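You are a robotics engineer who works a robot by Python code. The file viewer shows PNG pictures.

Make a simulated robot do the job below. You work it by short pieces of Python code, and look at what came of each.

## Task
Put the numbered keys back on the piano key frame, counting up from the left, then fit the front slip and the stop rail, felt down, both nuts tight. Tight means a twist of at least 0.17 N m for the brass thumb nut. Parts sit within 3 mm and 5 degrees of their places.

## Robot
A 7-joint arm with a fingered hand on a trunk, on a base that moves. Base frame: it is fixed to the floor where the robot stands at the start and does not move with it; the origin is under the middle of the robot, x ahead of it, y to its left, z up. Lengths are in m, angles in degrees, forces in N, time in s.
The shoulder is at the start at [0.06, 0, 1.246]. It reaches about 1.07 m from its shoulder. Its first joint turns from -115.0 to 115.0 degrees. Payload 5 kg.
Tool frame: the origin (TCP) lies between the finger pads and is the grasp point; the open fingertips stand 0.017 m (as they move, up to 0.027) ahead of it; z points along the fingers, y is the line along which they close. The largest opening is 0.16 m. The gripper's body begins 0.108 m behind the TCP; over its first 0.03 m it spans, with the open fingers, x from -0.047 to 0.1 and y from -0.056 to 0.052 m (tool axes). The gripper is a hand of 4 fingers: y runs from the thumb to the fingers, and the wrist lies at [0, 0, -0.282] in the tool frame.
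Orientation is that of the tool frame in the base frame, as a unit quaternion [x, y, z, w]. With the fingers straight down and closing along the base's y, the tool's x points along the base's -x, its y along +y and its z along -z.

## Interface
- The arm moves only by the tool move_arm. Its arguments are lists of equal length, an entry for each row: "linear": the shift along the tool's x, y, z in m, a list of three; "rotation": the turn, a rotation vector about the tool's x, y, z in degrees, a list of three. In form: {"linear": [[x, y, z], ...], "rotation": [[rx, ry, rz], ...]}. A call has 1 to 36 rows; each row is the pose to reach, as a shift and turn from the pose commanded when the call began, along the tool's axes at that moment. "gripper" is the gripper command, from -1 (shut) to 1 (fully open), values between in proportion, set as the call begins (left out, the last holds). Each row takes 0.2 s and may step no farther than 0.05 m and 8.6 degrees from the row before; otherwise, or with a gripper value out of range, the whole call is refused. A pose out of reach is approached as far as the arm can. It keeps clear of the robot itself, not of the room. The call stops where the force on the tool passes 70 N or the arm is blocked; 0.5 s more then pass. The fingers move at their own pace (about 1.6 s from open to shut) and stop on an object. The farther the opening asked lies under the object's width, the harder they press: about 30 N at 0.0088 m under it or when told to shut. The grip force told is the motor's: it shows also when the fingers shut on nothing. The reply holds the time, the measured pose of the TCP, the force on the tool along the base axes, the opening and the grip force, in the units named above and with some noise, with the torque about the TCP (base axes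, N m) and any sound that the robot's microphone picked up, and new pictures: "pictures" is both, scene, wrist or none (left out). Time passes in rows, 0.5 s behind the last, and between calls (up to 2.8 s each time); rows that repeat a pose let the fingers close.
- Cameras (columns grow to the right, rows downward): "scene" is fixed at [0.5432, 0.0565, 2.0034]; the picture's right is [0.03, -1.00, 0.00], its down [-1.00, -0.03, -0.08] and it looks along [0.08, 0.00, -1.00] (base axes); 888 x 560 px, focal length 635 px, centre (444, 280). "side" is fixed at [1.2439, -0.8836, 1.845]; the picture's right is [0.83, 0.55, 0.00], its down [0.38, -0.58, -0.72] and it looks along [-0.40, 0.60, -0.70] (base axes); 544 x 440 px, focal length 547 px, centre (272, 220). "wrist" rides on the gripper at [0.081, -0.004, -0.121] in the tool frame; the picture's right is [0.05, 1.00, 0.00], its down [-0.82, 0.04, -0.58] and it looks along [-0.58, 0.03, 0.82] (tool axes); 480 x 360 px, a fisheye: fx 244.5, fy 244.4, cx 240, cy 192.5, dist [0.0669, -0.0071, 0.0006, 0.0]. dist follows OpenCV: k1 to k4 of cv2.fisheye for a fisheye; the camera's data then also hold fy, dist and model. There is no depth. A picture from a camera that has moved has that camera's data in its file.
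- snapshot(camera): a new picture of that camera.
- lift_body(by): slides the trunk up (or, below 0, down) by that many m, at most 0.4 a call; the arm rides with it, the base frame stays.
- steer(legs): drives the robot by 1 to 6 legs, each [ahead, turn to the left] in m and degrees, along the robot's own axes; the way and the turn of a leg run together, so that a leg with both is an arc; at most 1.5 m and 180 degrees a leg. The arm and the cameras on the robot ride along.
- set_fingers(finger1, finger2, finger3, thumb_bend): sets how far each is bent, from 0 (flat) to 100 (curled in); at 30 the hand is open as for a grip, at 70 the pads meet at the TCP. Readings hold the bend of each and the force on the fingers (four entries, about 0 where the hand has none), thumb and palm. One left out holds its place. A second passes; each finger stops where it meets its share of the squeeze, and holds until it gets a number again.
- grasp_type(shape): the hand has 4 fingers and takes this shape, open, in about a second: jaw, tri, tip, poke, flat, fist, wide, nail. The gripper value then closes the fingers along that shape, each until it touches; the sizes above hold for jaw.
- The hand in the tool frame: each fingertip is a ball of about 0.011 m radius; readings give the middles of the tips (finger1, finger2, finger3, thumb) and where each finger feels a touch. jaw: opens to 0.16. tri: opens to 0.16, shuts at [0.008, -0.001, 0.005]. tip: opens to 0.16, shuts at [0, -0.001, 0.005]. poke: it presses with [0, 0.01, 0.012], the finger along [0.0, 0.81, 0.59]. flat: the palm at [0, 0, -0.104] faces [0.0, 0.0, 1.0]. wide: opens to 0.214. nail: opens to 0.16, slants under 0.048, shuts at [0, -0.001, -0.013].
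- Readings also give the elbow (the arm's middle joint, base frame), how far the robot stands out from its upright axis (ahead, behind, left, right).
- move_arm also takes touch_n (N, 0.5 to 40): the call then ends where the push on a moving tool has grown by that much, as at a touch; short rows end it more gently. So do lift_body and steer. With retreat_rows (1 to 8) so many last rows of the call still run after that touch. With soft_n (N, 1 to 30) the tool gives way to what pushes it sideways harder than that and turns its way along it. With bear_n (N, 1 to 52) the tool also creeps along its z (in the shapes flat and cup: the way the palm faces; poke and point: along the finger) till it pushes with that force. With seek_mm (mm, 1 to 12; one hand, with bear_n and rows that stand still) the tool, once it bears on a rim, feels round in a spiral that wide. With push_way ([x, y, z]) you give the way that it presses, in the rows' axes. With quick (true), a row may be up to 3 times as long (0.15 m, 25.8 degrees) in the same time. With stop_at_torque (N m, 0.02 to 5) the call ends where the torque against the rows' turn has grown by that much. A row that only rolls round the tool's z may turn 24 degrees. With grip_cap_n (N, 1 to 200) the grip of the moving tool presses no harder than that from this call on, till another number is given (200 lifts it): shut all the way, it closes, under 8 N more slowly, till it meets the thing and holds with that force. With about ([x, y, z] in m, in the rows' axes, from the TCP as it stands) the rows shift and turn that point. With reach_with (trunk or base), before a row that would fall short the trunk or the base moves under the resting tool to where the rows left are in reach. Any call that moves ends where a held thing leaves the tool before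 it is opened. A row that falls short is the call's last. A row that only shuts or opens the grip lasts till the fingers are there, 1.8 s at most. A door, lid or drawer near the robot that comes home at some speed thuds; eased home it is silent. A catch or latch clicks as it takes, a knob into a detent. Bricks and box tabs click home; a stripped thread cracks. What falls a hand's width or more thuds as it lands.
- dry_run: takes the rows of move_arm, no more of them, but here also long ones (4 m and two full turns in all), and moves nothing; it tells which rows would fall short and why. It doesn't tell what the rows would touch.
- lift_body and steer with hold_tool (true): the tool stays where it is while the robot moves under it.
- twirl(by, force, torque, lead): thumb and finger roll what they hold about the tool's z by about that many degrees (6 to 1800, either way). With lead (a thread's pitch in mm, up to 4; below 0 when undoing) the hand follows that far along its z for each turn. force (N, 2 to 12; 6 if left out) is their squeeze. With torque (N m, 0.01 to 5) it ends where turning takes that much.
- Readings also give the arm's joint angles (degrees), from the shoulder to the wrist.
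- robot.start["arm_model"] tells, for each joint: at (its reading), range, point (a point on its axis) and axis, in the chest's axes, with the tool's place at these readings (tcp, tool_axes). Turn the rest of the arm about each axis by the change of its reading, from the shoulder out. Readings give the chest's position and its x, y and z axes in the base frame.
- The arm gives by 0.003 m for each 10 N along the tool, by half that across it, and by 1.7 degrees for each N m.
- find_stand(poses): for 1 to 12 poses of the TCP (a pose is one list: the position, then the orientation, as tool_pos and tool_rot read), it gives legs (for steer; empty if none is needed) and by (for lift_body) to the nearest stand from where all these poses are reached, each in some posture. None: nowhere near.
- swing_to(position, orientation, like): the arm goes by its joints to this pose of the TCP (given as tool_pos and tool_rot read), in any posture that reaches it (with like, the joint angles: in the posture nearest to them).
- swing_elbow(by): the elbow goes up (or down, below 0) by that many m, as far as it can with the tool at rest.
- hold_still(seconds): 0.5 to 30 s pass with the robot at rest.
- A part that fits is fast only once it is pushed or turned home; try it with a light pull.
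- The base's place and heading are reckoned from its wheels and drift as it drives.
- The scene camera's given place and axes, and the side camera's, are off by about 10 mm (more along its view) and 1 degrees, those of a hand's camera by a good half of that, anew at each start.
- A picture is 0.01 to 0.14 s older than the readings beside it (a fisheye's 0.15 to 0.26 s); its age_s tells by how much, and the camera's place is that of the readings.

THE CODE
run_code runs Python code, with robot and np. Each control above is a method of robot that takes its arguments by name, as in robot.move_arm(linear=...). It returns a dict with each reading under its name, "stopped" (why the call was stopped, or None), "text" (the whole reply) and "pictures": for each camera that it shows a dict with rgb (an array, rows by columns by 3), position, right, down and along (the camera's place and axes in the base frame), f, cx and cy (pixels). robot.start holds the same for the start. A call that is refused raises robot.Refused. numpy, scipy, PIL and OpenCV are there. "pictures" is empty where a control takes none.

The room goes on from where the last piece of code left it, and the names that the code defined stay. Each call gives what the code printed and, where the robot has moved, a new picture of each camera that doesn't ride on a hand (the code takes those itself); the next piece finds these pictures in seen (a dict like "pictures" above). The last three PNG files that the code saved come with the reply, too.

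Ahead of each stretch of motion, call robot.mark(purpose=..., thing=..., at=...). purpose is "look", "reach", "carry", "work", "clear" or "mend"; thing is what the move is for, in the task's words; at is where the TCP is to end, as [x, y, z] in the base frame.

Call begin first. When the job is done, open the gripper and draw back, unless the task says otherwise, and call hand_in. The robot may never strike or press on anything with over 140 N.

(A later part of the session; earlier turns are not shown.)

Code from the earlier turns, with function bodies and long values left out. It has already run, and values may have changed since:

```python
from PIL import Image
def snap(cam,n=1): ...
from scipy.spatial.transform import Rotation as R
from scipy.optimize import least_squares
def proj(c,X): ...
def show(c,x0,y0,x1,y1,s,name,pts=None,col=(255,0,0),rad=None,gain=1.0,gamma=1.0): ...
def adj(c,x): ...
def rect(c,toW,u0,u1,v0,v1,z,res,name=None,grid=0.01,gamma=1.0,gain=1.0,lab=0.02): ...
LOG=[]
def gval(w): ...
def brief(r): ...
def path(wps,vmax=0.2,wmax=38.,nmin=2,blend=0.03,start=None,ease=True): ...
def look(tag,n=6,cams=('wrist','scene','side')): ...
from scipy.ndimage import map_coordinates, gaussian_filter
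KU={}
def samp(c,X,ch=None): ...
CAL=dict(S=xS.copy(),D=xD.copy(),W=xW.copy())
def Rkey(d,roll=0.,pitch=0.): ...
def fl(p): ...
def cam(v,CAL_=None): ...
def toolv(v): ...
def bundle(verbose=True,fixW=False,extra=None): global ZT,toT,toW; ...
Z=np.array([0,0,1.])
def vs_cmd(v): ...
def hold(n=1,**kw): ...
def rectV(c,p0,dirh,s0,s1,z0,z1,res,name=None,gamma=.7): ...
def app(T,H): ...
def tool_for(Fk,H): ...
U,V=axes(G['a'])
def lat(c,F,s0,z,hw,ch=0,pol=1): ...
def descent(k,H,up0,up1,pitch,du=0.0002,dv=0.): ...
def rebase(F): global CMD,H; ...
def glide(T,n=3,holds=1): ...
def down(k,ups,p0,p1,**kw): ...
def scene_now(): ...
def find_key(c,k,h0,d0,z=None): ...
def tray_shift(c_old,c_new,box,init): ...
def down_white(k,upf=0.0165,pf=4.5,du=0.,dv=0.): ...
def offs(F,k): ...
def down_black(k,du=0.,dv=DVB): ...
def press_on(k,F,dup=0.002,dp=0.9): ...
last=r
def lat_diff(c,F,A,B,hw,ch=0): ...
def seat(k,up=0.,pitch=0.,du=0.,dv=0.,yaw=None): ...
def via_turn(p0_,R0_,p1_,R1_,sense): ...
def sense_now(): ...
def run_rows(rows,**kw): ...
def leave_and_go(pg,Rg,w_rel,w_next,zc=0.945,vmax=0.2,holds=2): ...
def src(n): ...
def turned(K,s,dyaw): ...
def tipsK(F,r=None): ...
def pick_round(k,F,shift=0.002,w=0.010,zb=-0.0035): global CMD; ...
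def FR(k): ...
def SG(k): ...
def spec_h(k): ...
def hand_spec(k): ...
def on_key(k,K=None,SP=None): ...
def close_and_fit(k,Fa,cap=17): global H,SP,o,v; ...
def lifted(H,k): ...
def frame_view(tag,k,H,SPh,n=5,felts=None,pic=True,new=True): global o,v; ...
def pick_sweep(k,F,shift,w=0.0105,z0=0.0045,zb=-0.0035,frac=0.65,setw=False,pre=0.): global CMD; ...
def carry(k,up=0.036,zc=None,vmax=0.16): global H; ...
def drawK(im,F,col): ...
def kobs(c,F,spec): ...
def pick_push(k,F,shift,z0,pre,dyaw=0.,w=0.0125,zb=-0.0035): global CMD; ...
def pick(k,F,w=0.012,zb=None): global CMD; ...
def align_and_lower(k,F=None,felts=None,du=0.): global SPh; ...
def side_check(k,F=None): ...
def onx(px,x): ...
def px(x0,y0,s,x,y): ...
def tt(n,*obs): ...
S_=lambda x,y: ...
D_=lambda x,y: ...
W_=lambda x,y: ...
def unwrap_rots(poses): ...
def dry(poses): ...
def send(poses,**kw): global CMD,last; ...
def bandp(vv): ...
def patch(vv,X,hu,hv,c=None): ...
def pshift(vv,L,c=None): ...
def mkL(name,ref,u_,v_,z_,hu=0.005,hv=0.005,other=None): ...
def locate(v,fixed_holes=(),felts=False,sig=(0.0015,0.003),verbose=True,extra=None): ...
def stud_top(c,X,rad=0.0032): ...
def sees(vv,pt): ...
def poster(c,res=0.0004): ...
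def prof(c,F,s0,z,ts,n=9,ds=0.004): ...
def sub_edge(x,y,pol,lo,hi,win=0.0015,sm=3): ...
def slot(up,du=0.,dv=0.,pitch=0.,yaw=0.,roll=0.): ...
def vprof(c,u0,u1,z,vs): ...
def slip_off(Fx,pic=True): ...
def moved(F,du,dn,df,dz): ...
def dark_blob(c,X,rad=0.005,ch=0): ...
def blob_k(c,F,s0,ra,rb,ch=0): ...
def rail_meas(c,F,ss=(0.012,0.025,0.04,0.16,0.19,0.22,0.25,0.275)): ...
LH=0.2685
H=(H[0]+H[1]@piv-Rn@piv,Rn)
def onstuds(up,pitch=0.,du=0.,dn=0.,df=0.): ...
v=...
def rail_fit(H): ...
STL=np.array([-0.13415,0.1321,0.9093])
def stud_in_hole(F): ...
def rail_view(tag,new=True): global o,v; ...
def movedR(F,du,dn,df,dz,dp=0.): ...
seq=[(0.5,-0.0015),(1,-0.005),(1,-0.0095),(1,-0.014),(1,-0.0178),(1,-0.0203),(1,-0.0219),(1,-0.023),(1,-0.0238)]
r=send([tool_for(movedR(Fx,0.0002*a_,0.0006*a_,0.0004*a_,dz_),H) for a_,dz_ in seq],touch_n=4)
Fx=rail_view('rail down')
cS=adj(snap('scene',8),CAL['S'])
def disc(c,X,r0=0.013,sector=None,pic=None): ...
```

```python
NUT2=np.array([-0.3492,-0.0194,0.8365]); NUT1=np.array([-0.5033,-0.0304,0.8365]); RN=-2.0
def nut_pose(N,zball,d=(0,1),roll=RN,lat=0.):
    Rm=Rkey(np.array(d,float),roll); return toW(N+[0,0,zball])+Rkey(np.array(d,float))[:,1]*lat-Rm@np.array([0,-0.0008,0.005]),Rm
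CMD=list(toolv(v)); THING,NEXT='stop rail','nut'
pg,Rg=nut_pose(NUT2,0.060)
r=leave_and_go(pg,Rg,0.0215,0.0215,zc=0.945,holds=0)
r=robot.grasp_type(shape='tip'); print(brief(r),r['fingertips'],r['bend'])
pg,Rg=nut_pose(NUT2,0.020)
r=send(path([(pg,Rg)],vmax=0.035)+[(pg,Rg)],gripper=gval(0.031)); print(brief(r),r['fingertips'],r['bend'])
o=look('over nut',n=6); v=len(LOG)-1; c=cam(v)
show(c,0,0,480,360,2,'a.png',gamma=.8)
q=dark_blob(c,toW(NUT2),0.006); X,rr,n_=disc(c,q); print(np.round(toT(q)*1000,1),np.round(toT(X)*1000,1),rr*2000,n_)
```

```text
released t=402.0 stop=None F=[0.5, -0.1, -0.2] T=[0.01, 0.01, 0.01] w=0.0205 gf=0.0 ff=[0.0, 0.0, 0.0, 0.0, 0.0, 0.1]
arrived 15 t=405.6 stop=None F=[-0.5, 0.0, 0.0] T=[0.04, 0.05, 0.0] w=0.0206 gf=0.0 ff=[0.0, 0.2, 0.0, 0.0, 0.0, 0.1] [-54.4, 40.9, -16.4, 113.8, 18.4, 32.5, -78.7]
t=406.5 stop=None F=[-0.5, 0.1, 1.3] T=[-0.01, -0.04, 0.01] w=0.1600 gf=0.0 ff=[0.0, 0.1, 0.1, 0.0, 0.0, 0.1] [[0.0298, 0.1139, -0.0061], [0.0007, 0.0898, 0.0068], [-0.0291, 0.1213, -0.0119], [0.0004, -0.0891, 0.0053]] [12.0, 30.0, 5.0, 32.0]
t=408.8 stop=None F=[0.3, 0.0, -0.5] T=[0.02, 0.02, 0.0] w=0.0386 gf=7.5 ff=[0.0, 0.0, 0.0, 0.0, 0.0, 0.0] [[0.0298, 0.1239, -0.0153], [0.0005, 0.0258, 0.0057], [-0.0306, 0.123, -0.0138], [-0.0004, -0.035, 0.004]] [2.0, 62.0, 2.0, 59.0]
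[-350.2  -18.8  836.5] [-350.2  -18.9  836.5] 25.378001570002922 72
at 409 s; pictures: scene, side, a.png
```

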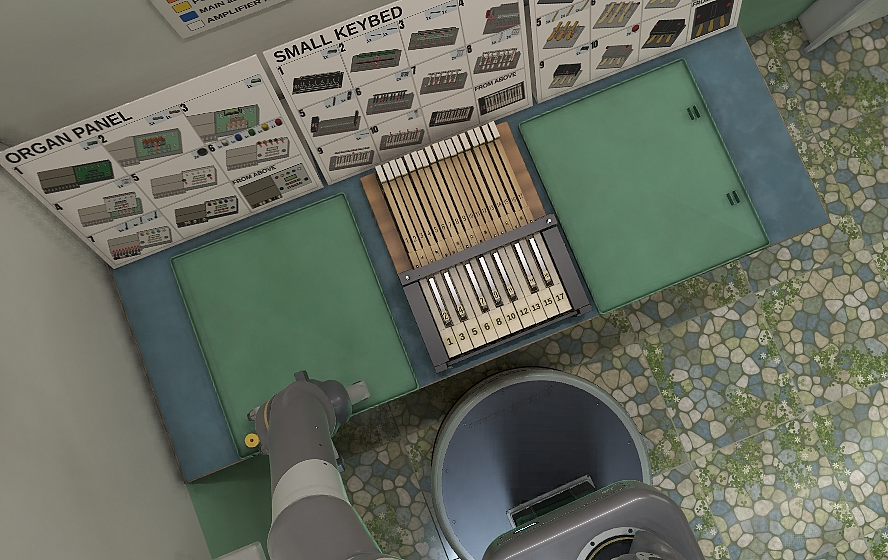

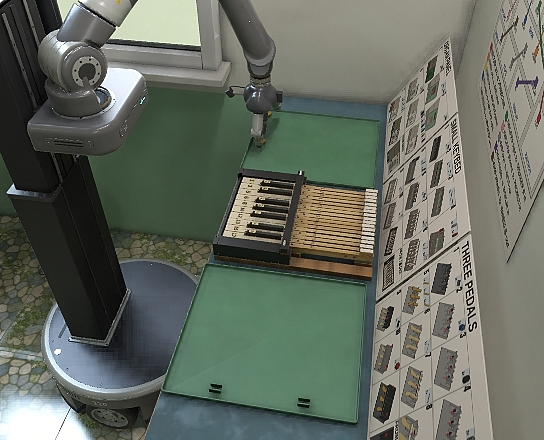

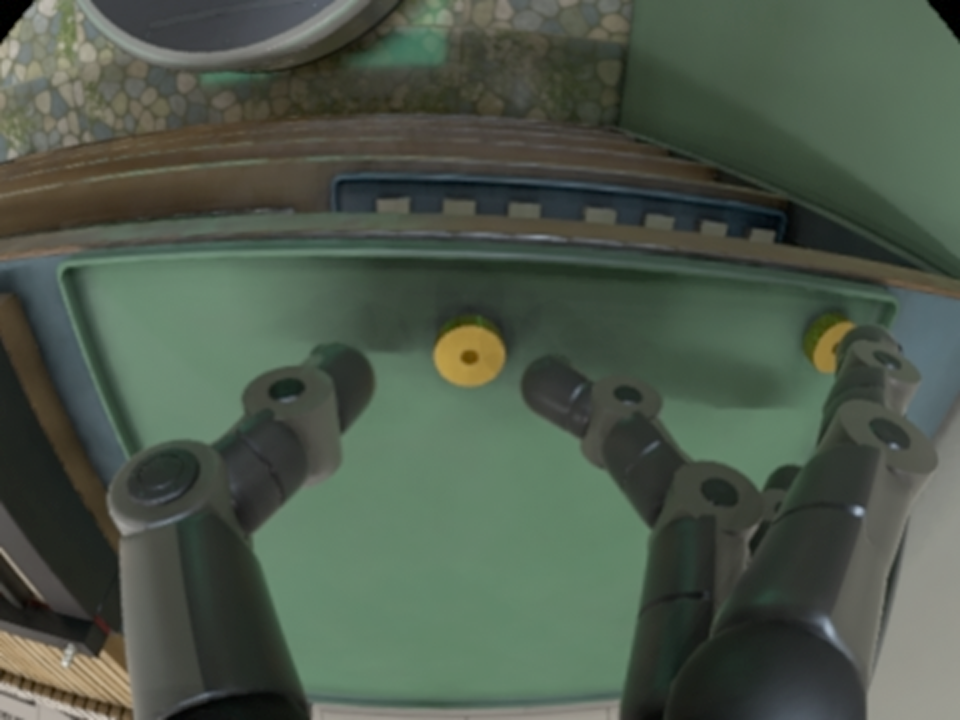

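```python
N=np.array([-0.3500,-0.0198,0.838]); CMD=list(toolv(v))
pg,Rg=nut_pose(N,0.011)
robot.mark(purpose='reach',thing='nut',at=fl(nut_pose(N,0.002)[0]))
r=send(path([(pg,Rg)],vmax=0.025)); ft=np.array(r['fingertips']); print(brief(r),ft[[1,3]])
mid=(ft[1]+ft[3])/2; print('mid',mid)
pg,Rg=nut_pose(N,-0.002,lat=-(mid[1]+0.0008))
if r['grip_width']>0.028 and r['grip_width']<0.036:
    r=send([(pg+Z*dz_,Rg) for dz_ in (0.010,0.007,0.005,0.0035,0.002,0.001,0.0)],touch_n=2.0); print(brief(r),r['touch'],r['fingertips'])
o=look('round nut',n=6); v=len(LOG)-1; c=cam(v)
show(c,140,100,340,250,5,'a.png',gamma=.8)
q=dark_blob(c,toW(N),0.006); X,rr,n_=disc(c,q); print(np.round(toT(q)*1000,1),np.round(toT(X)*1000,1),rr*2000,n_)
p_,R_=toolv(v); print('tips',np.round(toT(np.array(r['fingertips'])[[1,3]]@R_.T+p_)*1000,1))
```

```text
t=410.1 stop=None F=[0.7, -0.6, 0.4] T=[-0.02, 0.0, 0.01] w=0.0312 gf=0.1 ff=[0.0, 0.0, 0.0, 0.0, 0.1, 0.0] [[ 0.0005  0.0258  0.0057]
 [-0.0001 -0.0273  0.0038]]
mid [ 0.0002 -0.0008  0.0047]
STOPPED stopped in row 6: the force on the tool changed by as much as was asked; the commanded pose now lies on the row's line, as far along as the tool got
t=411.8 stop=stopped in row 6: the force on the tool changed by as much as was asked; the commanded pose now lies on the row's line, as far along as the tool got F=[-0.2, 0.2, 1.5] T=[-0.06, 0.0, -0.01] w=0.0312 gf=0.0 ff=[0.0, 0.0, 0.0, 0.1, 1.0, 0.1] [None, None, None, [0.0054, -0.0317, 0.0192]] [[0.0298, 0.1239, -0.0153], [0.0005, 0.0258, 0.0057], [-0.0306, 0.1232, -0.0129], [-0.0001, -0.0273, 0.0038]]
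[-350.5  -19.7  838. ] [-350.5  -19.7  838. ] 25.011815072375136 72
tips [[-377.9  -20.2  839. ]
 [-324.8  -19.4  839.1]]
at 412 s; pictures: scene, side, a.png
```

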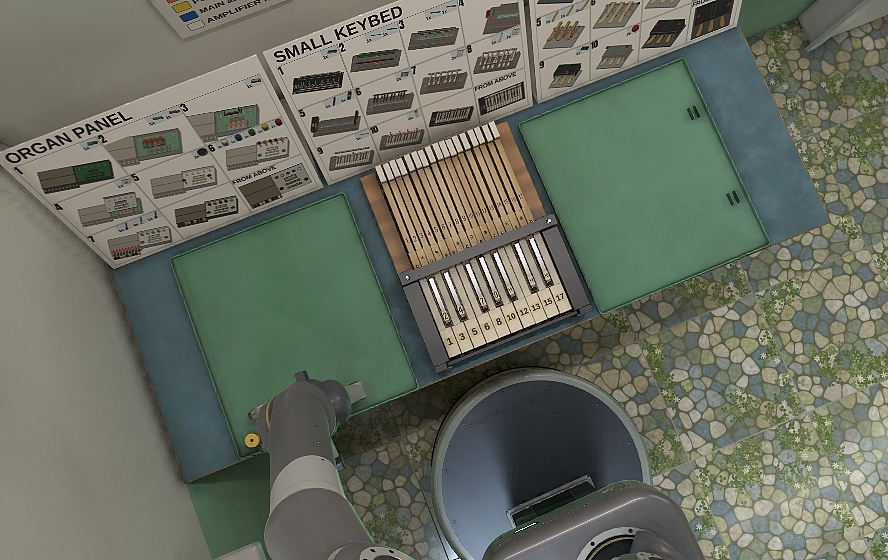

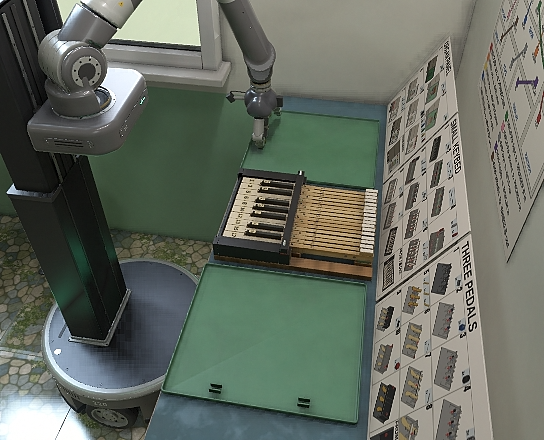

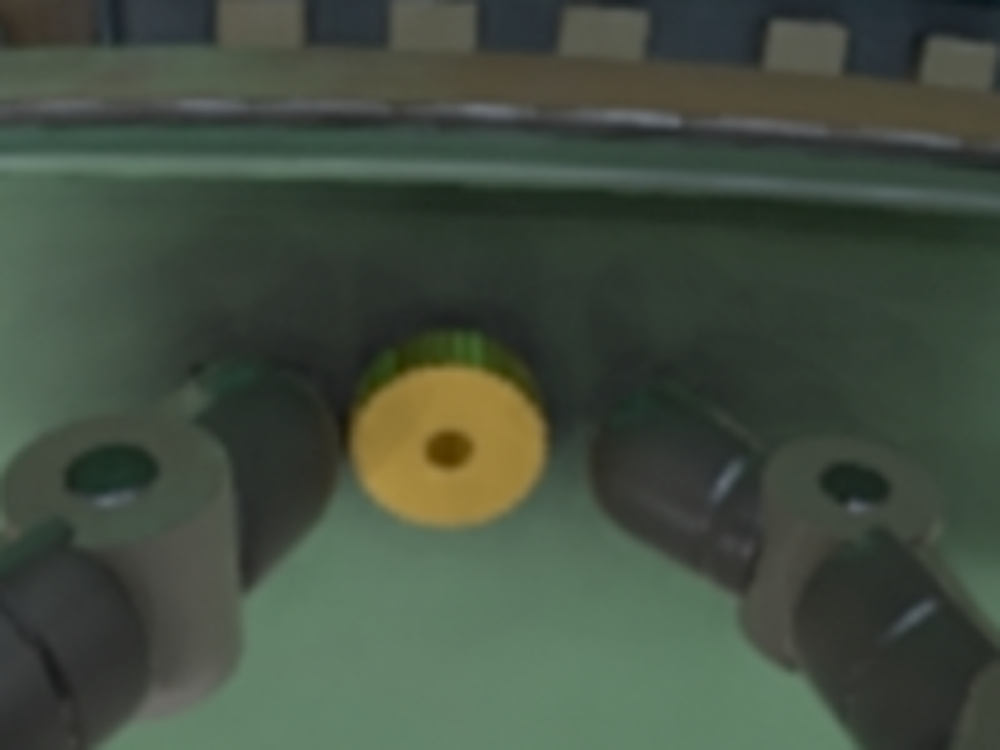

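```python
CMD=list(toolv(v)); pc,Rc=CMD[0].copy(),CMD[1].copy()
def about(pc,Rc,pt,rv):
    Rn=Rc@R.from_rotvec(rv,degrees=True).as_matrix(); return pc+Rc@np.array(pt)-Rn@np.array(pt),Rn
rows=[]
for a_ in (0.4,0.85,1.0):
    p_,R_=about(pc,Rc,[0,-0.028,0.019],[2.0*a_,0,0]); rows.append((p_-Z*0.0006*a_+U*0.0004*a_,R_))
r=send(rows,gripper=gval(0.0272)); print(brief(r),r['touch'],np.array(r['fingertips'])[[1,3]].tolist())
r=hold(2,gripper=-1,grip_cap_n=10); print(brief(r),r['touch'],np.array(r['fingertips'])[[1,3]].tolist())
o=look('closed on nut',n=6); v=len(LOG)-1; c=cam(v)
show(c,170,130,310,240,7,'a.png',gamma=.8)
q=dark_blob(c,toW(N),0.006); X,rr,n_=disc(c,q); print(np.round(toT(q)*1000,1),np.round(toT(X)*1000,1),rr*2000,n_)
p_,R_=toolv(v); print('tips',np.round(toT(np.array(r['fingertips'])[[1,3]]@R_.T+p_)*1000,1))
```

```text
t=412.9 stop=None F=[-0.6, -0.1, 1.3] T=[0.02, 0.02, -0.01] w=0.0286 gf=0.0 ff=[0.1, 0.7, 0.1, 0.0, 0.3, 0.0] [None, [0.0066, 0.024, 0.0184], None, [0.0087, -0.0281, 0.0184]] [[0.0006, 0.025, 0.006], [0.0001, -0.0263, 0.0045]]
t=414.0 stop=None F=[0.4, -0.8, 2.0] T=[-0.1, -0.02, 0.0] w=0.0199 gf=4.2 ff=[0.1, 8.7, 0.0, 0.0, 10.0, 0.0] [None, [-0.0003, 0.0121, 0.0063], None, [0.003, -0.0151, 0.0073]] [[0.0009, 0.019, 0.0059], [-0.0003, -0.0219, 0.0043]]
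[-351.   -21.4  838. ] [-351.1  -21.4  838. ] 25.014767190504376 72
tips [[-370.1  -21.8  836.9]
 [-329.2  -20.4  838.7]]
at 414 s; pictures: scene, side, a.png
```

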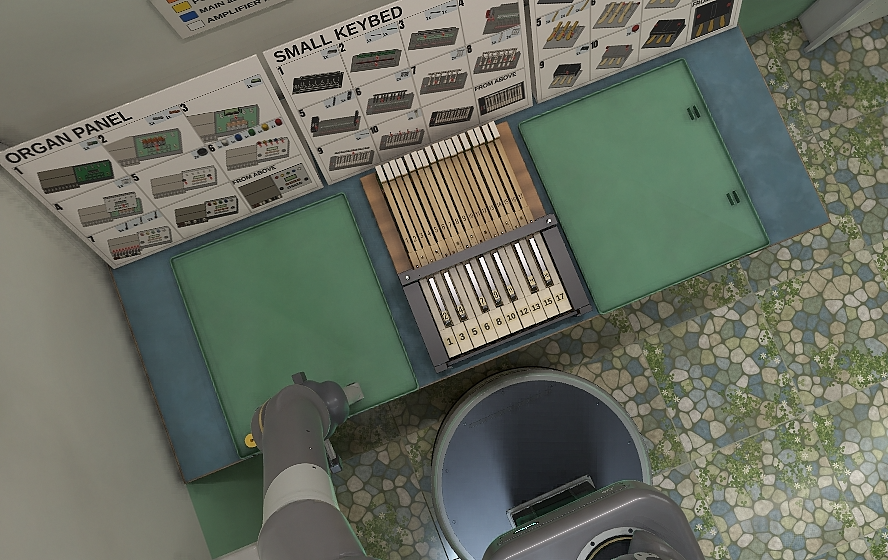

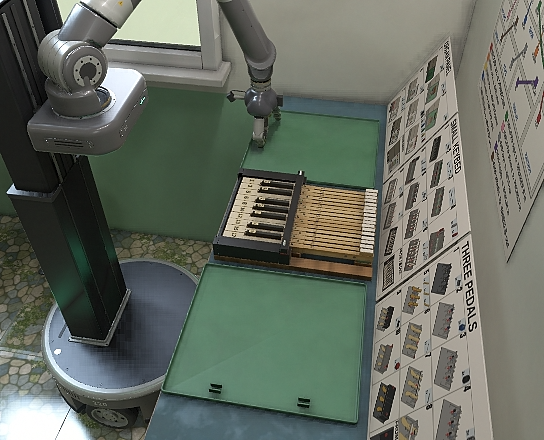

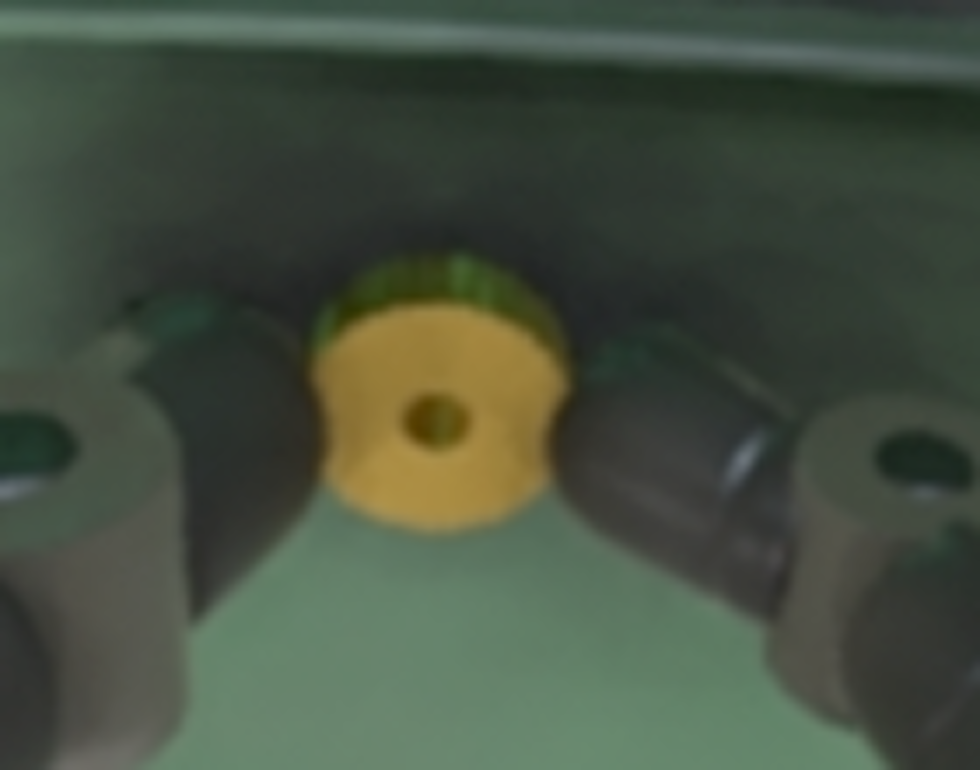

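```python
TN=0.0115
def nut_in_tool(zt=0.0062):
    """centre of the held nut's top face in the tool frame, from its hole"""
    c=cam(v); p_,R_=toolv(v); F=(p_+R_@np.array([0,-0.001,zt]),R_); q=blob_k(c,F,0,0.0055,0.0055)
    return np.array([0,-0.001,zt])+q[0],q[1]
QN,dh=nut_in_tool(); print(np.round(QN*1000,2),dh)
CMD=list(toolv(v)); AX=CMD[1].T@Z; print('axis in tool',AX)
def over_stud(ST,up,Rm,du=0.,dv=0.): return toW(ST+[du,dv,up+TN])-Rm@QN,Rm
Rg=R.from_rotvec(np.cross(Rkey(np.array([0,1.]))@AX,Z)).as_matrix()@Rkey(np.array([0,1.])); ph,Rh=over_stud(STL,0.013,Rg)
robot.mark(purpose='carry',thing='nut',at=fl(over_stud(STL,-0.002,Rg)[0]))
r=send([(CMD[0]+Z*dz_,CMD[1]) for dz_ in(0.002,0.007,0.015)]); print(brief(r),r['touch'])
if r['grip_width']>0.017:
    a=np.r_[CMD[0][:2],0.955]; b=np.r_[ph[:2],0.955]
    r=run_rows(path([(a,CMD[1]),(b,Rh),(ph,Rh)],vmax=0.16,blend=0.025)+[(ph,Rh)]*2); print(brief(r),r['touch'],r['joint angles'])
    o=look('nut over left stud',n=8); v=len(LOG)-1; c=cam(v)
    show(c,120,40,360,260,4,'a.png',gamma=.8); print(nut_in_tool())
```

```text
[-0.23 -0.07  6.2 ] 0.0061436347
axis in tool [-0.0045 -0.0025 -1.    ]
t=415.0 stop=None F=[0.1, 0.5, -0.8] T=[0.01, 0.02, -0.01] w=0.0191 gf=4.3 ff=[0.0, 3.9, 0.0, 0.0, 3.6, 0.1] [None, [-0.0009, 0.0111, 0.0061], None, [0.0024, -0.0128, 0.0069]]
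t=418.3 stop=None F=[-0.1, -0.1, -0.1] T=[-0.01, 0.01, 0.0] w=0.0191 gf=4.5 ff=[0.0, 4.2, 0.0, 0.0, 3.9, 0.0] [None, [0.0006, 0.0122, 0.0059], None, [0.0016, -0.0123, 0.0073]] [-28.3, 40.2, -20.2, 107.2, 10.8, 41.9, -104.0]
(array([0.0004, 0.0003, 0.0062]), np.float32(0.006270801))
at 418 s; pictures: scene, side, a.png
```

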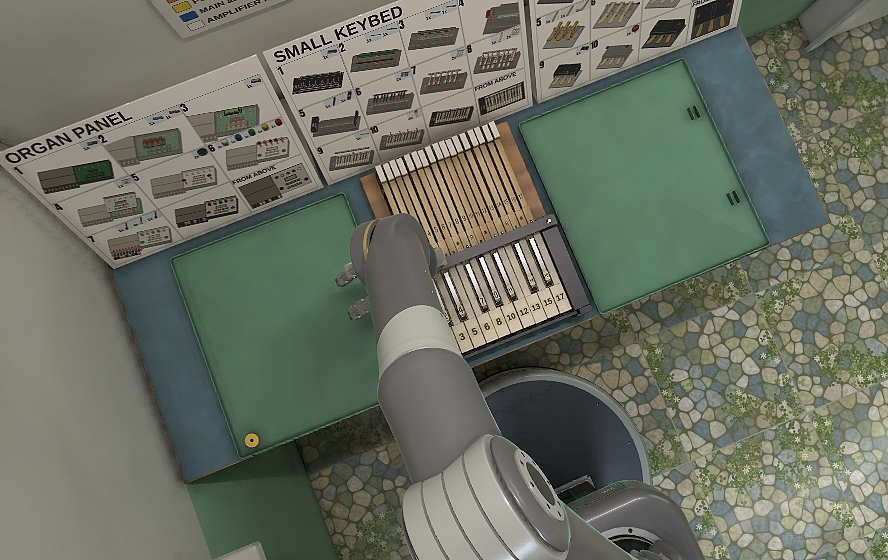

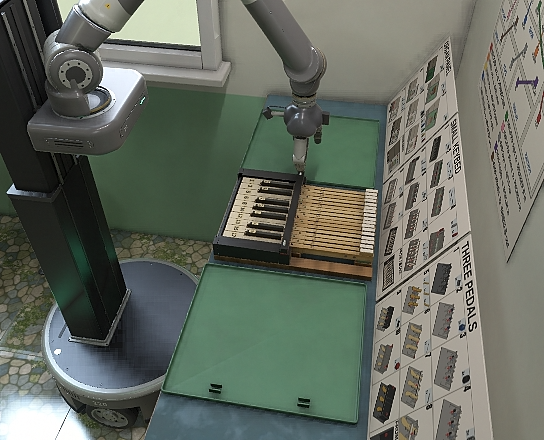

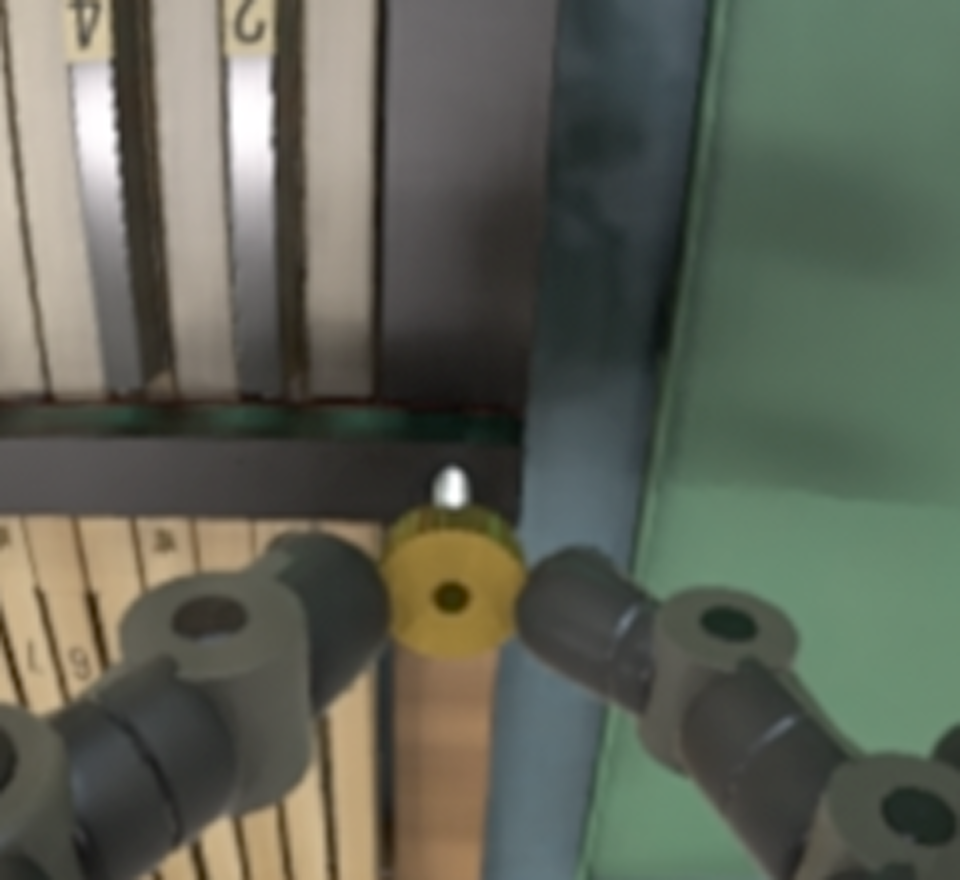

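```python
LN=[mkL('step%d'%k_,53,(KU[k_]+KU[k_+1])/2,0.174,0.876,0.005,0.004) for k_ in(1,2,3,4,5)]+[mkL('num%d'%k_,101,KU[k_],0.196,0.876,0.004,0.006) for k_ in(6,7)]
LN+=[mkL('lab%d'%k_,137,KU[k_],0.052,0.8887,0.0025,0.005) for k_ in(2,4)]+[mkL('labB%d'%k_,63,KU[k_],0.052,0.8887,0.0025,0.005) for k_ in(2,4)]
c=cam(v)
for L in LN:
    s_=pshift(v,L); print(L['n'],None if s_ is None else (np.round((s_[0]-L['X'])@np.array([U,V]).T*1000,2),round(s_[2],2)))
def lab_back(c,k_):
    vs=np.arange(0.046,0.064,0.0001); P_=vprof(c,KU[k_]-0.002,KU[k_]+0.002,0.8887,vs); return sub_edge(vs,P_[:,0]-P_[:,2],-1,0.052,0.060)[0]*1000
for vv in (46,63,88,135,136,137,v): 
    if sees(vv,[KU[2],0.055,0.8887]): print(vv,round(lab_back(cam(vv),2),2),round(lab_back(cam(vv),4),2),np.round(toT(cam(vv)['position'])*1000))
Image.fromarray(np.hstack([rect(c,toW,-0.16,-0.06,0.03,0.20,0.8955,0.0002,None,gamma=.6,lab=.01),rect(cam(138),toW,-0.16,-0.06,0.03,0.20,0.8955,0.0002,None,gamma=.6,lab=.01)])).save('a.png')
Image.fromarray(np.hstack([rect(c,toW,-0.15,-0.12,0.115,0.15,0.8955,0.00006,None,gamma=.6,lab=.005),rect(cam(138),toW,-0.15,-0.12,0.115,0.15,0.8955,0.00006,None,gamma=.6,lab=.005)])).save('b.png')
```

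```text
step1 (array([0.12, 0.17]), 0.54)
step2 (array([-1.39, 12.78]), 0.17)
step3 (array([1.3, 1.8]), 0.17)
step4 (array([-0.36, -0.74]), 0.76)
step5 (array([-5.34, -0.68]), 0.2)
num6 (array([-0.2 , -0.49]), 0.87)
num7 (array([-0.4 , -0.69]), 0.94)
lab2 (array([-0.37, -0.01]), 0.22)
lab4 (array([-0.42, -0.44]), 0.56)
labB2 (array([-0.2 ,  0.31]), 0.01)
labB4 (array([-0.33, -0.08]), 0.67)
63 54.1 53.21 [ -12.  -11. 1035.]
88 54.11 53.71 [  41.  -10. 1033.]
135 54.85 54.42 [-138.  115. 1059.]
136 54.96 54.47 [-139.  115. 1054.]
137 54.94 54.47 [-139.  116. 1043.]
142 53.24 52.92 [-135.   42. 1064.]
at 418 s; pictures: a.png, b.png
```

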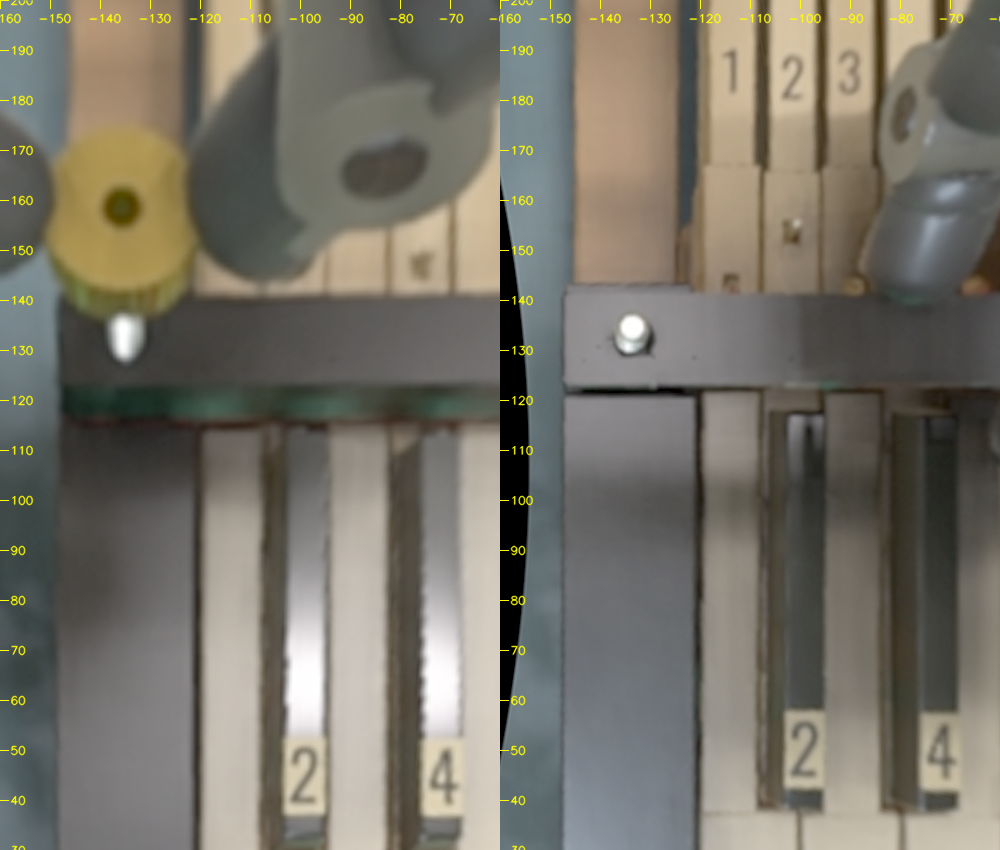

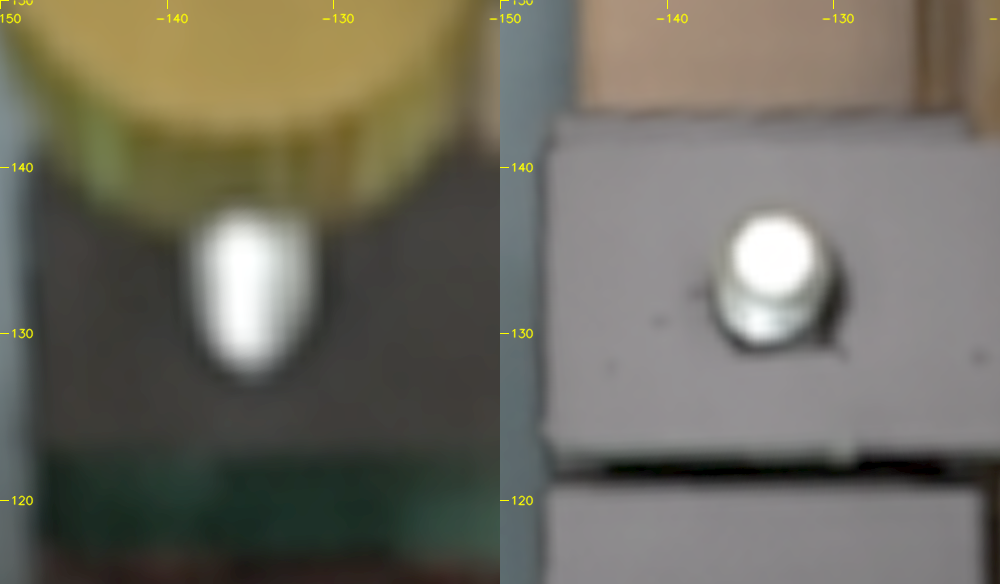

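```python
QN=np.array([0.0001,0.0003,0.0067]); V_N=v
ST_v=np.array([-0.1347,0.1317,0.9093])   # the left stud as this view has it
p_,R_=toolv(v); print('nut foot off stud',np.round((toT(p_+R_@(QN-AX*TN))-ST_v)*1000,2),'axis',np.round(np.degrees(np.array([U,V])@(R_@AX)),2))
LN2=[mkL('railB',V_N,-0.085,0.141,0.8955,0.005,0.003),mkL('railF',V_N,-0.113,0.1105,0.879,0.006,0.004),mkL('railF2',V_N,-0.085,0.1105,0.879,0.006,0.004),
     mkL('lab2',V_N,KU[2]-0.001,0.047,0.8887,0.004,0.005),mkL('lab4',V_N,KU[4]-0.001,0.047,0.8887,0.004,0.005),mkL('num7',V_N,KU[7],0.196,0.876,0.005,0.006),mkL('gapC',V_N,-0.1185,0.08,0.879,0.004,0.01),mkL('chO',V_N,-0.149,0.07,0.8815,0.004,0.01),mkL('pin3',V_N,KU[3],0.147,0.877,0.004,0.003)]
LN2=[L for L in LN2 if L['n'][:5]!='railF']
CMD=list(toolv(v))
r=send(glide(over_stud(ST_v,0.002,Rg),n=4,holds=2),touch_n=2); print(brief(r),r['touch'])
o=look('nut just over left stud',n=8); v=len(LOG)-1; EXTRA=LN2; locate(v); print(vs_cmd(v)); c=cam(v)
print(nut_in_tool(0.0067))
p_,R_=toolv(v); print('nut foot off stud',np.round((toT(p_+R_@(QN-AX*TN))-ST_v)*1000,2),'axis',np.round(np.degrees(np.array([U,V])@(R_@AX)),2))
Image.fromarray(np.hstack([rect(cam(vv),toW,-0.16,-0.11,0.11,0.175,0.8955,0.0001,None,gamma=.6,lab=.01) for vv in(V_N,v)])).save('a.png')
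cD=adj(snap('side',10),CAL['D']); rectV(cD,(-0.1342,0.),(0,1),0.10,0.17,0.87,0.96,0.00015,'b.png',gamma=.7)
```

```text
nut foot off stud [-0.78  0.45 12.92] axis [-0.04 -0.1 ]
t=419.7 stop=None F=[-0.1, 0.5, -0.9] T=[-0.02, -0.04, -0.04] w=0.0191 gf=4.0 ff=[0.0, 4.2, 0.0, 0.0, 3.9, 0.1] [None, [-0.0002, 0.012, 0.0055], None, [0.0017, -0.0123, 0.0067]]
view 143 railB lab2 lab4 gapC pin3 rms/sig 0.83 corr mm [-0.6  0.2  0.3] deg [-0.04  0.02 -0.01]
true-cmd mm [ 0.4 -0.2 -1.7] deg [ 0.04 -0.08 -0.28]
(array([0.0001, 0.0003, 0.0067]), np.float32(0.006208741))
nut foot off stud [ 0.4  -0.19  0.33] axis [-0.08 -0.04]
at 420 s; pictures: scene, side, a.png, b.png
```

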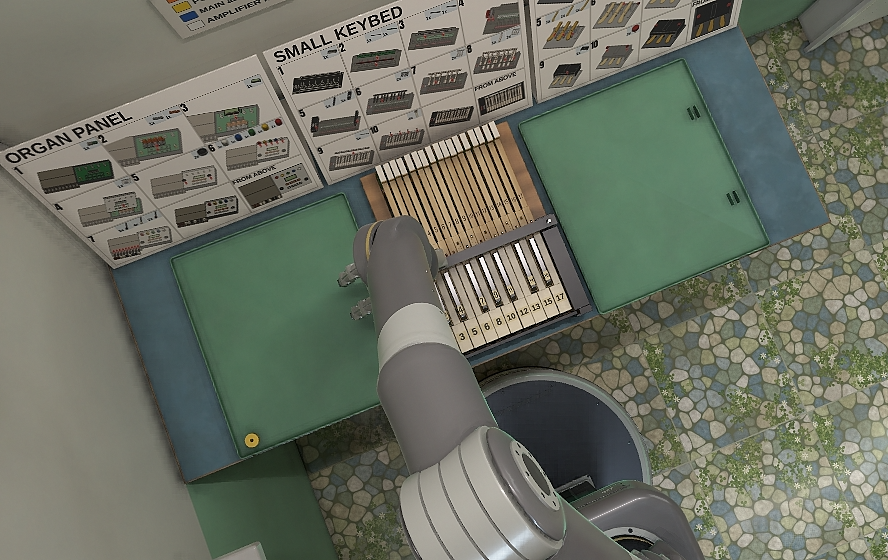

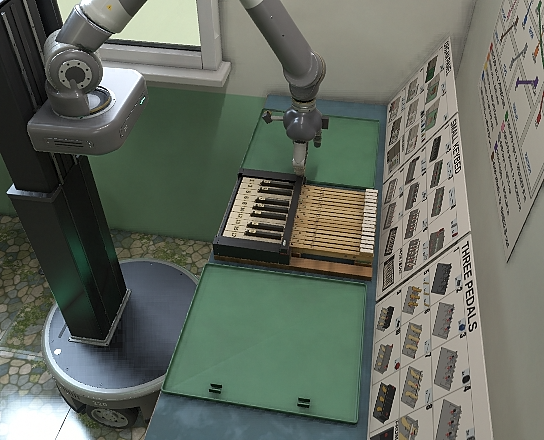

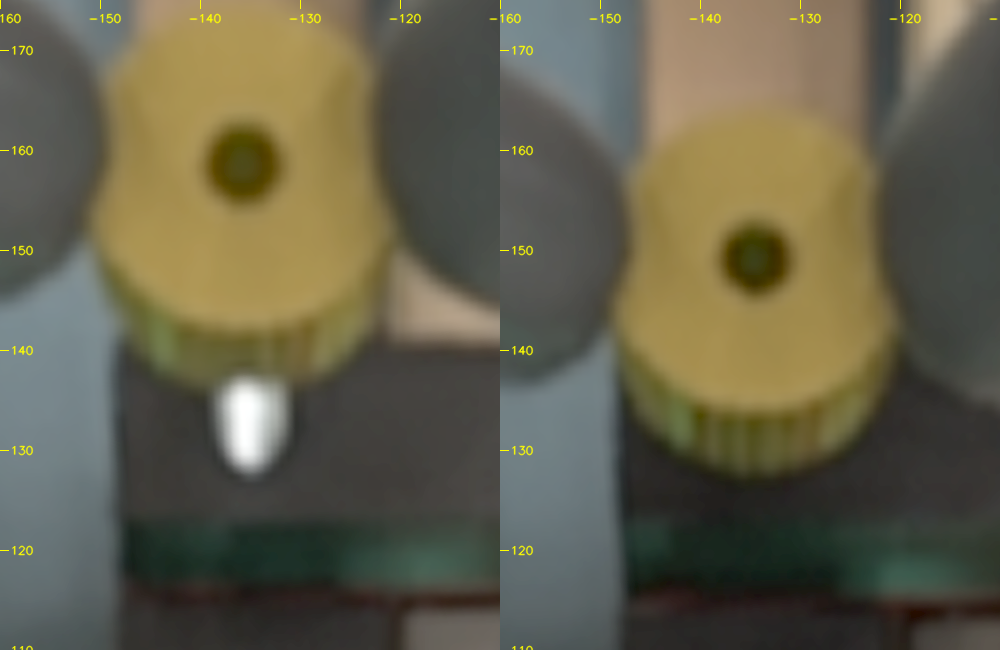

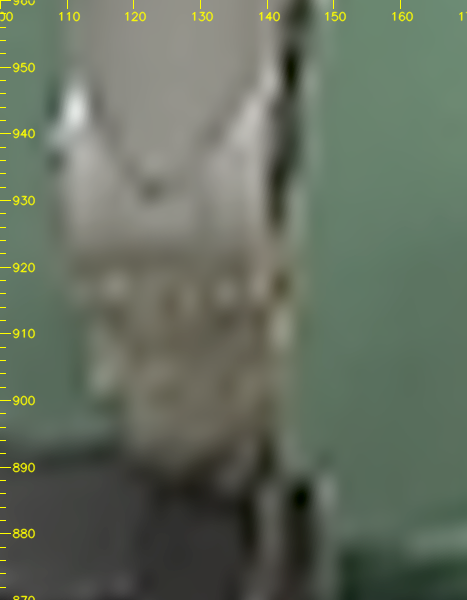

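```python
def nut_view(tag,ST,pic=True):
    global o,v
    o=look(tag,n=8); v=len(LOG)-1; locate(v); q,dh=nut_in_tool(0.0067); p_,R_=toolv(v)
    print('hole in tool',np.round(q*1000,2),round(dh*1000,1),'nut foot off stud',np.round((toT(p_+R_@(QN-AX*TN))-ST)*1000,2),'axis',np.round(np.degrees(np.array([U,V])@(R_@AX)),2))
    if pic: show(cam(v),170,120,310,240,7,'a.png',gamma=.7)
CMD=list(toolv(v)); pc,Rc=CMD[0].copy(),CMD[1].copy(); sh=-U*0.0003+V*0.0001
r=send([(pc+sh-Z*dz_,Rc) for dz_ in np.arange(0.0003,0.0085,0.0008)],touch_n=1.8); print(brief(r),r['touch'])
nut_view('nut on left stud',ST_v)
```

```text
STOPPED stopped in row 7: the force on the tool changed by as much as was asked; the commanded pose now lies on the row's line, as far along as the tool got
t=421.7 stop=stopped in row 7: the force on the tool changed by as much as was asked; the commanded pose now lies on the row's line, as far along as the tool got F=[-0.5, 2.5, 0.8] T=[-0.03, -0.01, 0.01] w=0.0151 gf=4.8 ff=[0.0, 2.9, 0.0, 0.0, 1.4, 0.1] [None, [-0.0008, 0.0077, 0.0088], None, [-0.0003, -0.0129, 0.0145]]
view 144 railB lab2 lab4 gapC chO pin3 rms/sig 0.99 corr mm [-0.8 -1.1 -0.5] deg [-0.11  0.05 -0.05]
hole in tool [ 0.66 -6.29  6.7 ] 8.8 nut foot off stud [-0.26 -0.17 -2.33] axis [-0.   -0.03]
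at 422 s; pictures: scene, side, a.png
```

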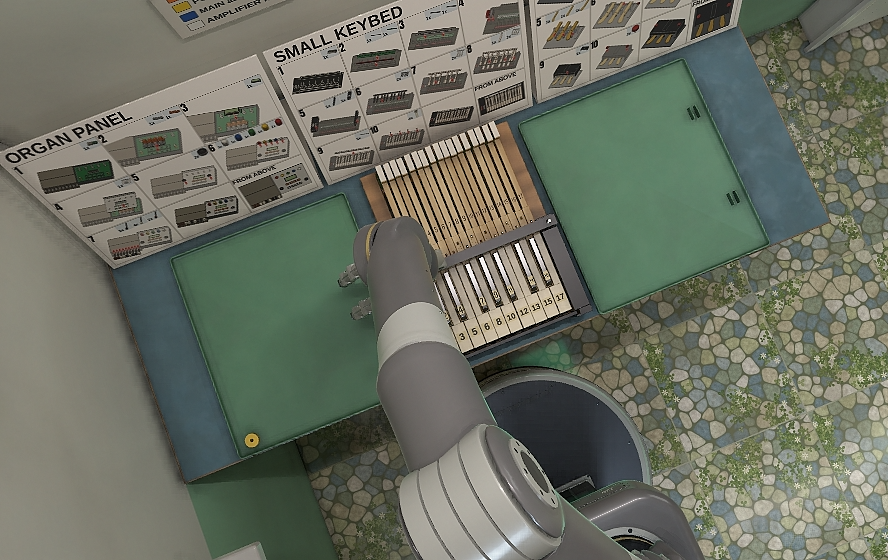

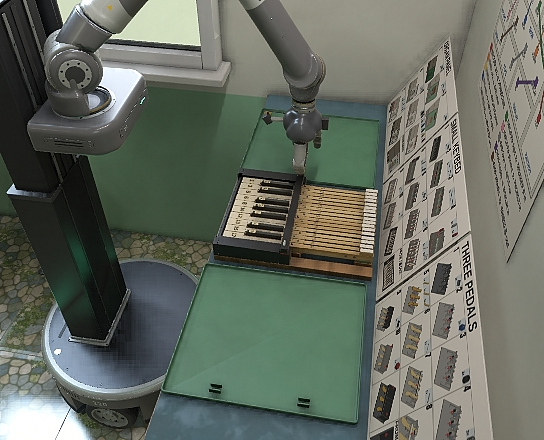

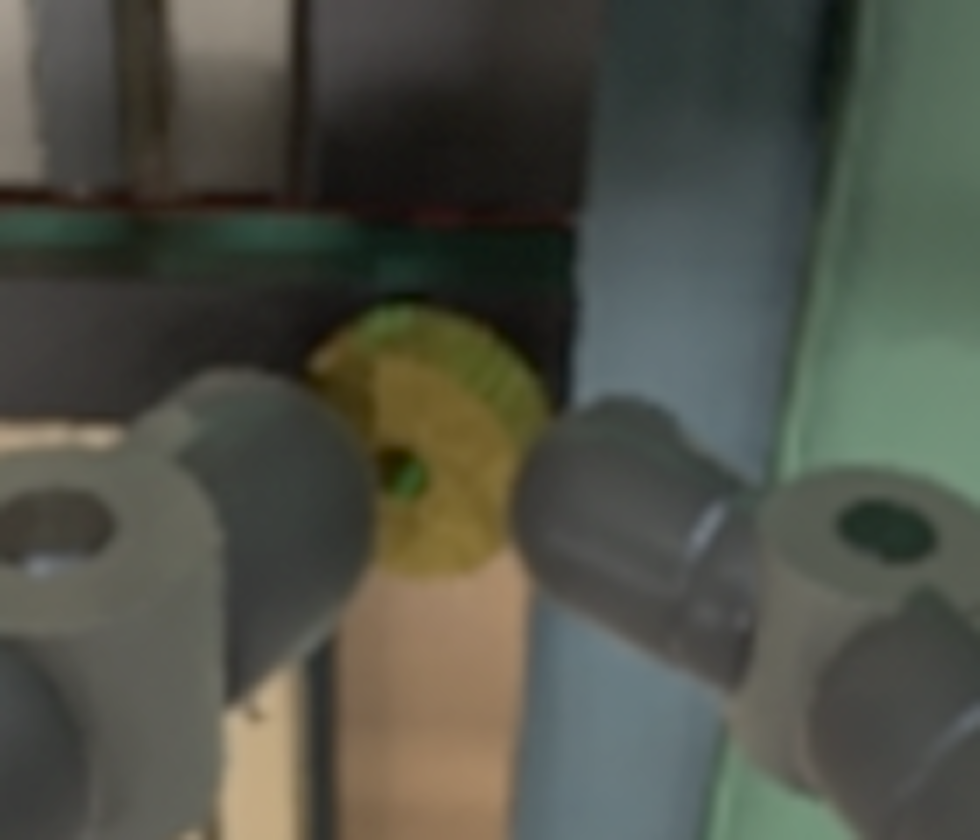

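```python
print(last['bend'],last['fingertips'],last['touch'])
o=look('nut cocked',n=16,cams=('wrist',)); v=len(LOG)-1; locate(v); c=cam(v); p_,R_=toolv(v)
print('stud in tool',np.round(R_.T@(toW(ST_v)-p_)*1000,1))
def draw_nut(c,p_,R_,top,tx,ty,name,x0=180,y0=145,x1=280,y1=215,s=10,T=0.0083):
    Rn=R.from_rotvec([tx,ty,0],degrees=True).as_matrix(); th=np.linspace(0,2*np.pi,40,endpoint=False); Q=[]
    for rr,zz in((0.0124,0),(0.0124,T),(0.003,0)):
        Q+=list(np.array(top)+np.c_[rr*np.cos(th),rr*np.sin(th),np.full(40,zz)]@Rn.T)
    Q=np.array(Q); return show(c,x0,y0,x1,y1,s,name,pts=proj(c,Q@R_.T+p_),gamma=.6)
show(c,180,145,280,215,10,'a.png',gamma=.6)
draw_nut(c,p_,R_,[0.0005,-0.005,0.0068],-30,0,'b.png');
```

```text
[22.0, 67.0, 21.0, 67.0] [[0.03, 0.1004, 0.0012], [0.0008, 0.0155, 0.0047], [-0.0302, 0.1008, 0.002], [-0.0004, -0.0168, 0.0032]] [None, [-0.0008, 0.0077, 0.0088], None, [-0.0003, -0.0129, 0.0145]]
view 145 railB lab2 lab4 gapC chO pin3 rms/sig 1.07 corr mm [-0.8 -1.1 -0.6] deg [-0.11  0.05 -0.05]
stud in tool [-0.   0.1 15.8]
at 422 s; pictures: a.png, b.png
```

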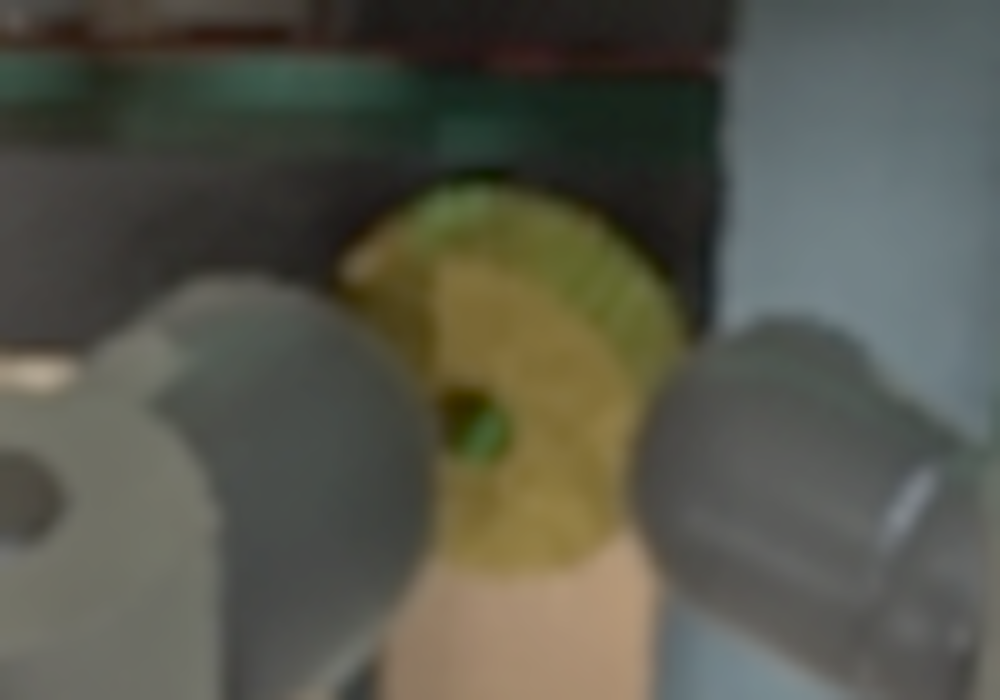

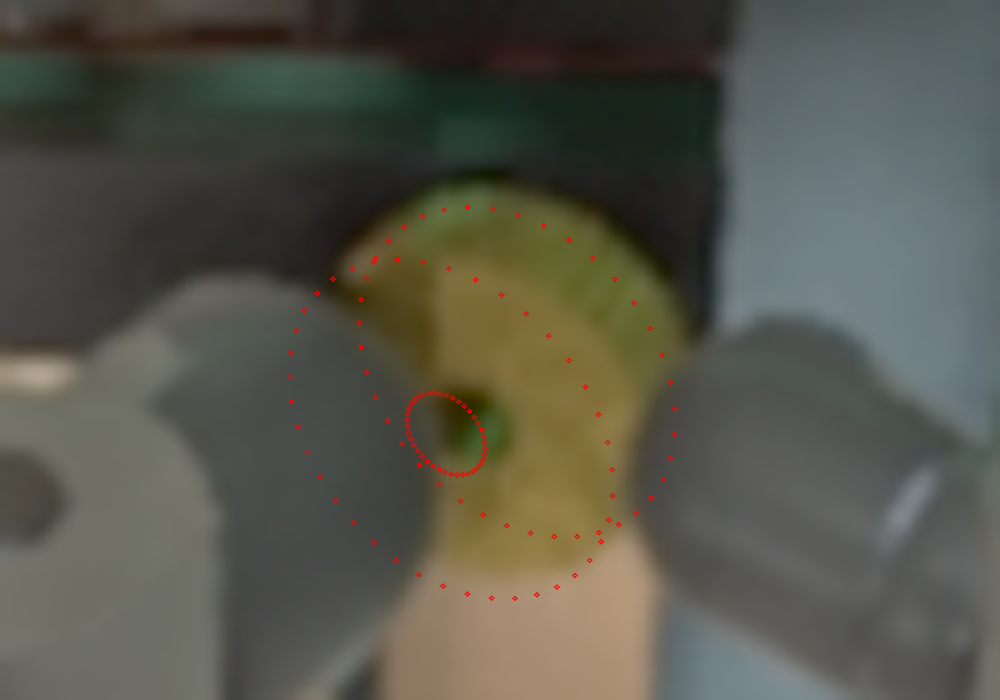

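```python
def fit_nut(c,p_,R_,top_pts,bot_pts,hole,x0,T=None,pr=None):
    th=np.linspace(0,2*np.pi,720); C=np.c_[np.cos(th),np.sin(th),0*th]
    def f(x):
        Rn=R.from_rotvec([x[3],x[4],0]).as_matrix(); res=[]
        for P_,zz in((top_pts,0),(bot_pts,x[5])):
            if not len(P_): continue
            q=proj(c,(x[:3]+(C*0.0124+[0,0,zz])@Rn.T)@R_.T+p_); cen=q.mean(0)
            for a_ in P_:
                d_=np.linalg.norm(q-a_,axis=1); i=d_.argmin(); tn=q[(i+1)%719]-q[i-1]; res.append(np.cross(np.r_[tn/np.linalg.norm(tn),0],np.r_[a_-q[i],0])[2]/0.5)
        res+=list((proj(c,R_@x[:3]+p_)[0]-hole)/0.5)+[(x[5]-0.0085)/0.0005,(x[2]-x0[2])/0.002]
        return res
    s=least_squares(f,np.r_[x0,0.0085],x_scale=[.001,.001,.001,.03,.03,.001]); print('top mm',np.round(s.x[:3]*1000,1),'tilt deg',np.round(np.degrees(s.x[3:5]),1),'T',round(s.x[5]*1000,1),'rms',np.round(np.std(s.fun),2)); return s.x
P10=lambda L:[np.array(px(180,145,10,*a_)) for a_ in L]
x=fit_nut(c,p_,R_,P10([(440,252),(500,262),(570,305),(615,370),(600,540),(520,573),(450,560)]),P10([(410,200),(480,183),(560,200),(630,255),(680,325)]),P10([(470,425)])[0],[0.001,-0.004,0.007,-0.4,0])
draw_nut(c,p_,R_,x[:3],*np.degrees(x[3:5]),'b.png',T=x[5]);
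Rn=R.from_rotvec([x[3],x[4],0]).as_matrix()
for zz in(0.0085,0.0115): print(zz,np.round((x[:3]+Rn[:,2]*zz)*1000,1))
for nm,q in(('finger',last['touch'][1]),('thumb',last['touch'][3]),('fball',last['fingertips'][1]),('tball',last['fingertips'][3])): print(nm,np.round(Rn.T@(np.array(q)-x[:3])*1000,1))
```

```text
top mm [ 1.4 -3.8  7.5] tilt deg [-21.1   2.5] T 8.7 rms 0.7
0.0085 [ 1.7 -0.7 15.5]
0.0115 [ 1.9  0.4 18.2]
finger [-2.3 10.3  5.2]
thumb [ -1.9 -11.    3.1]
fball [-0.6 19.   4.3]
tball [ -1.5 -10.6  -8.8]
at 422 s; pictures: b.png
```

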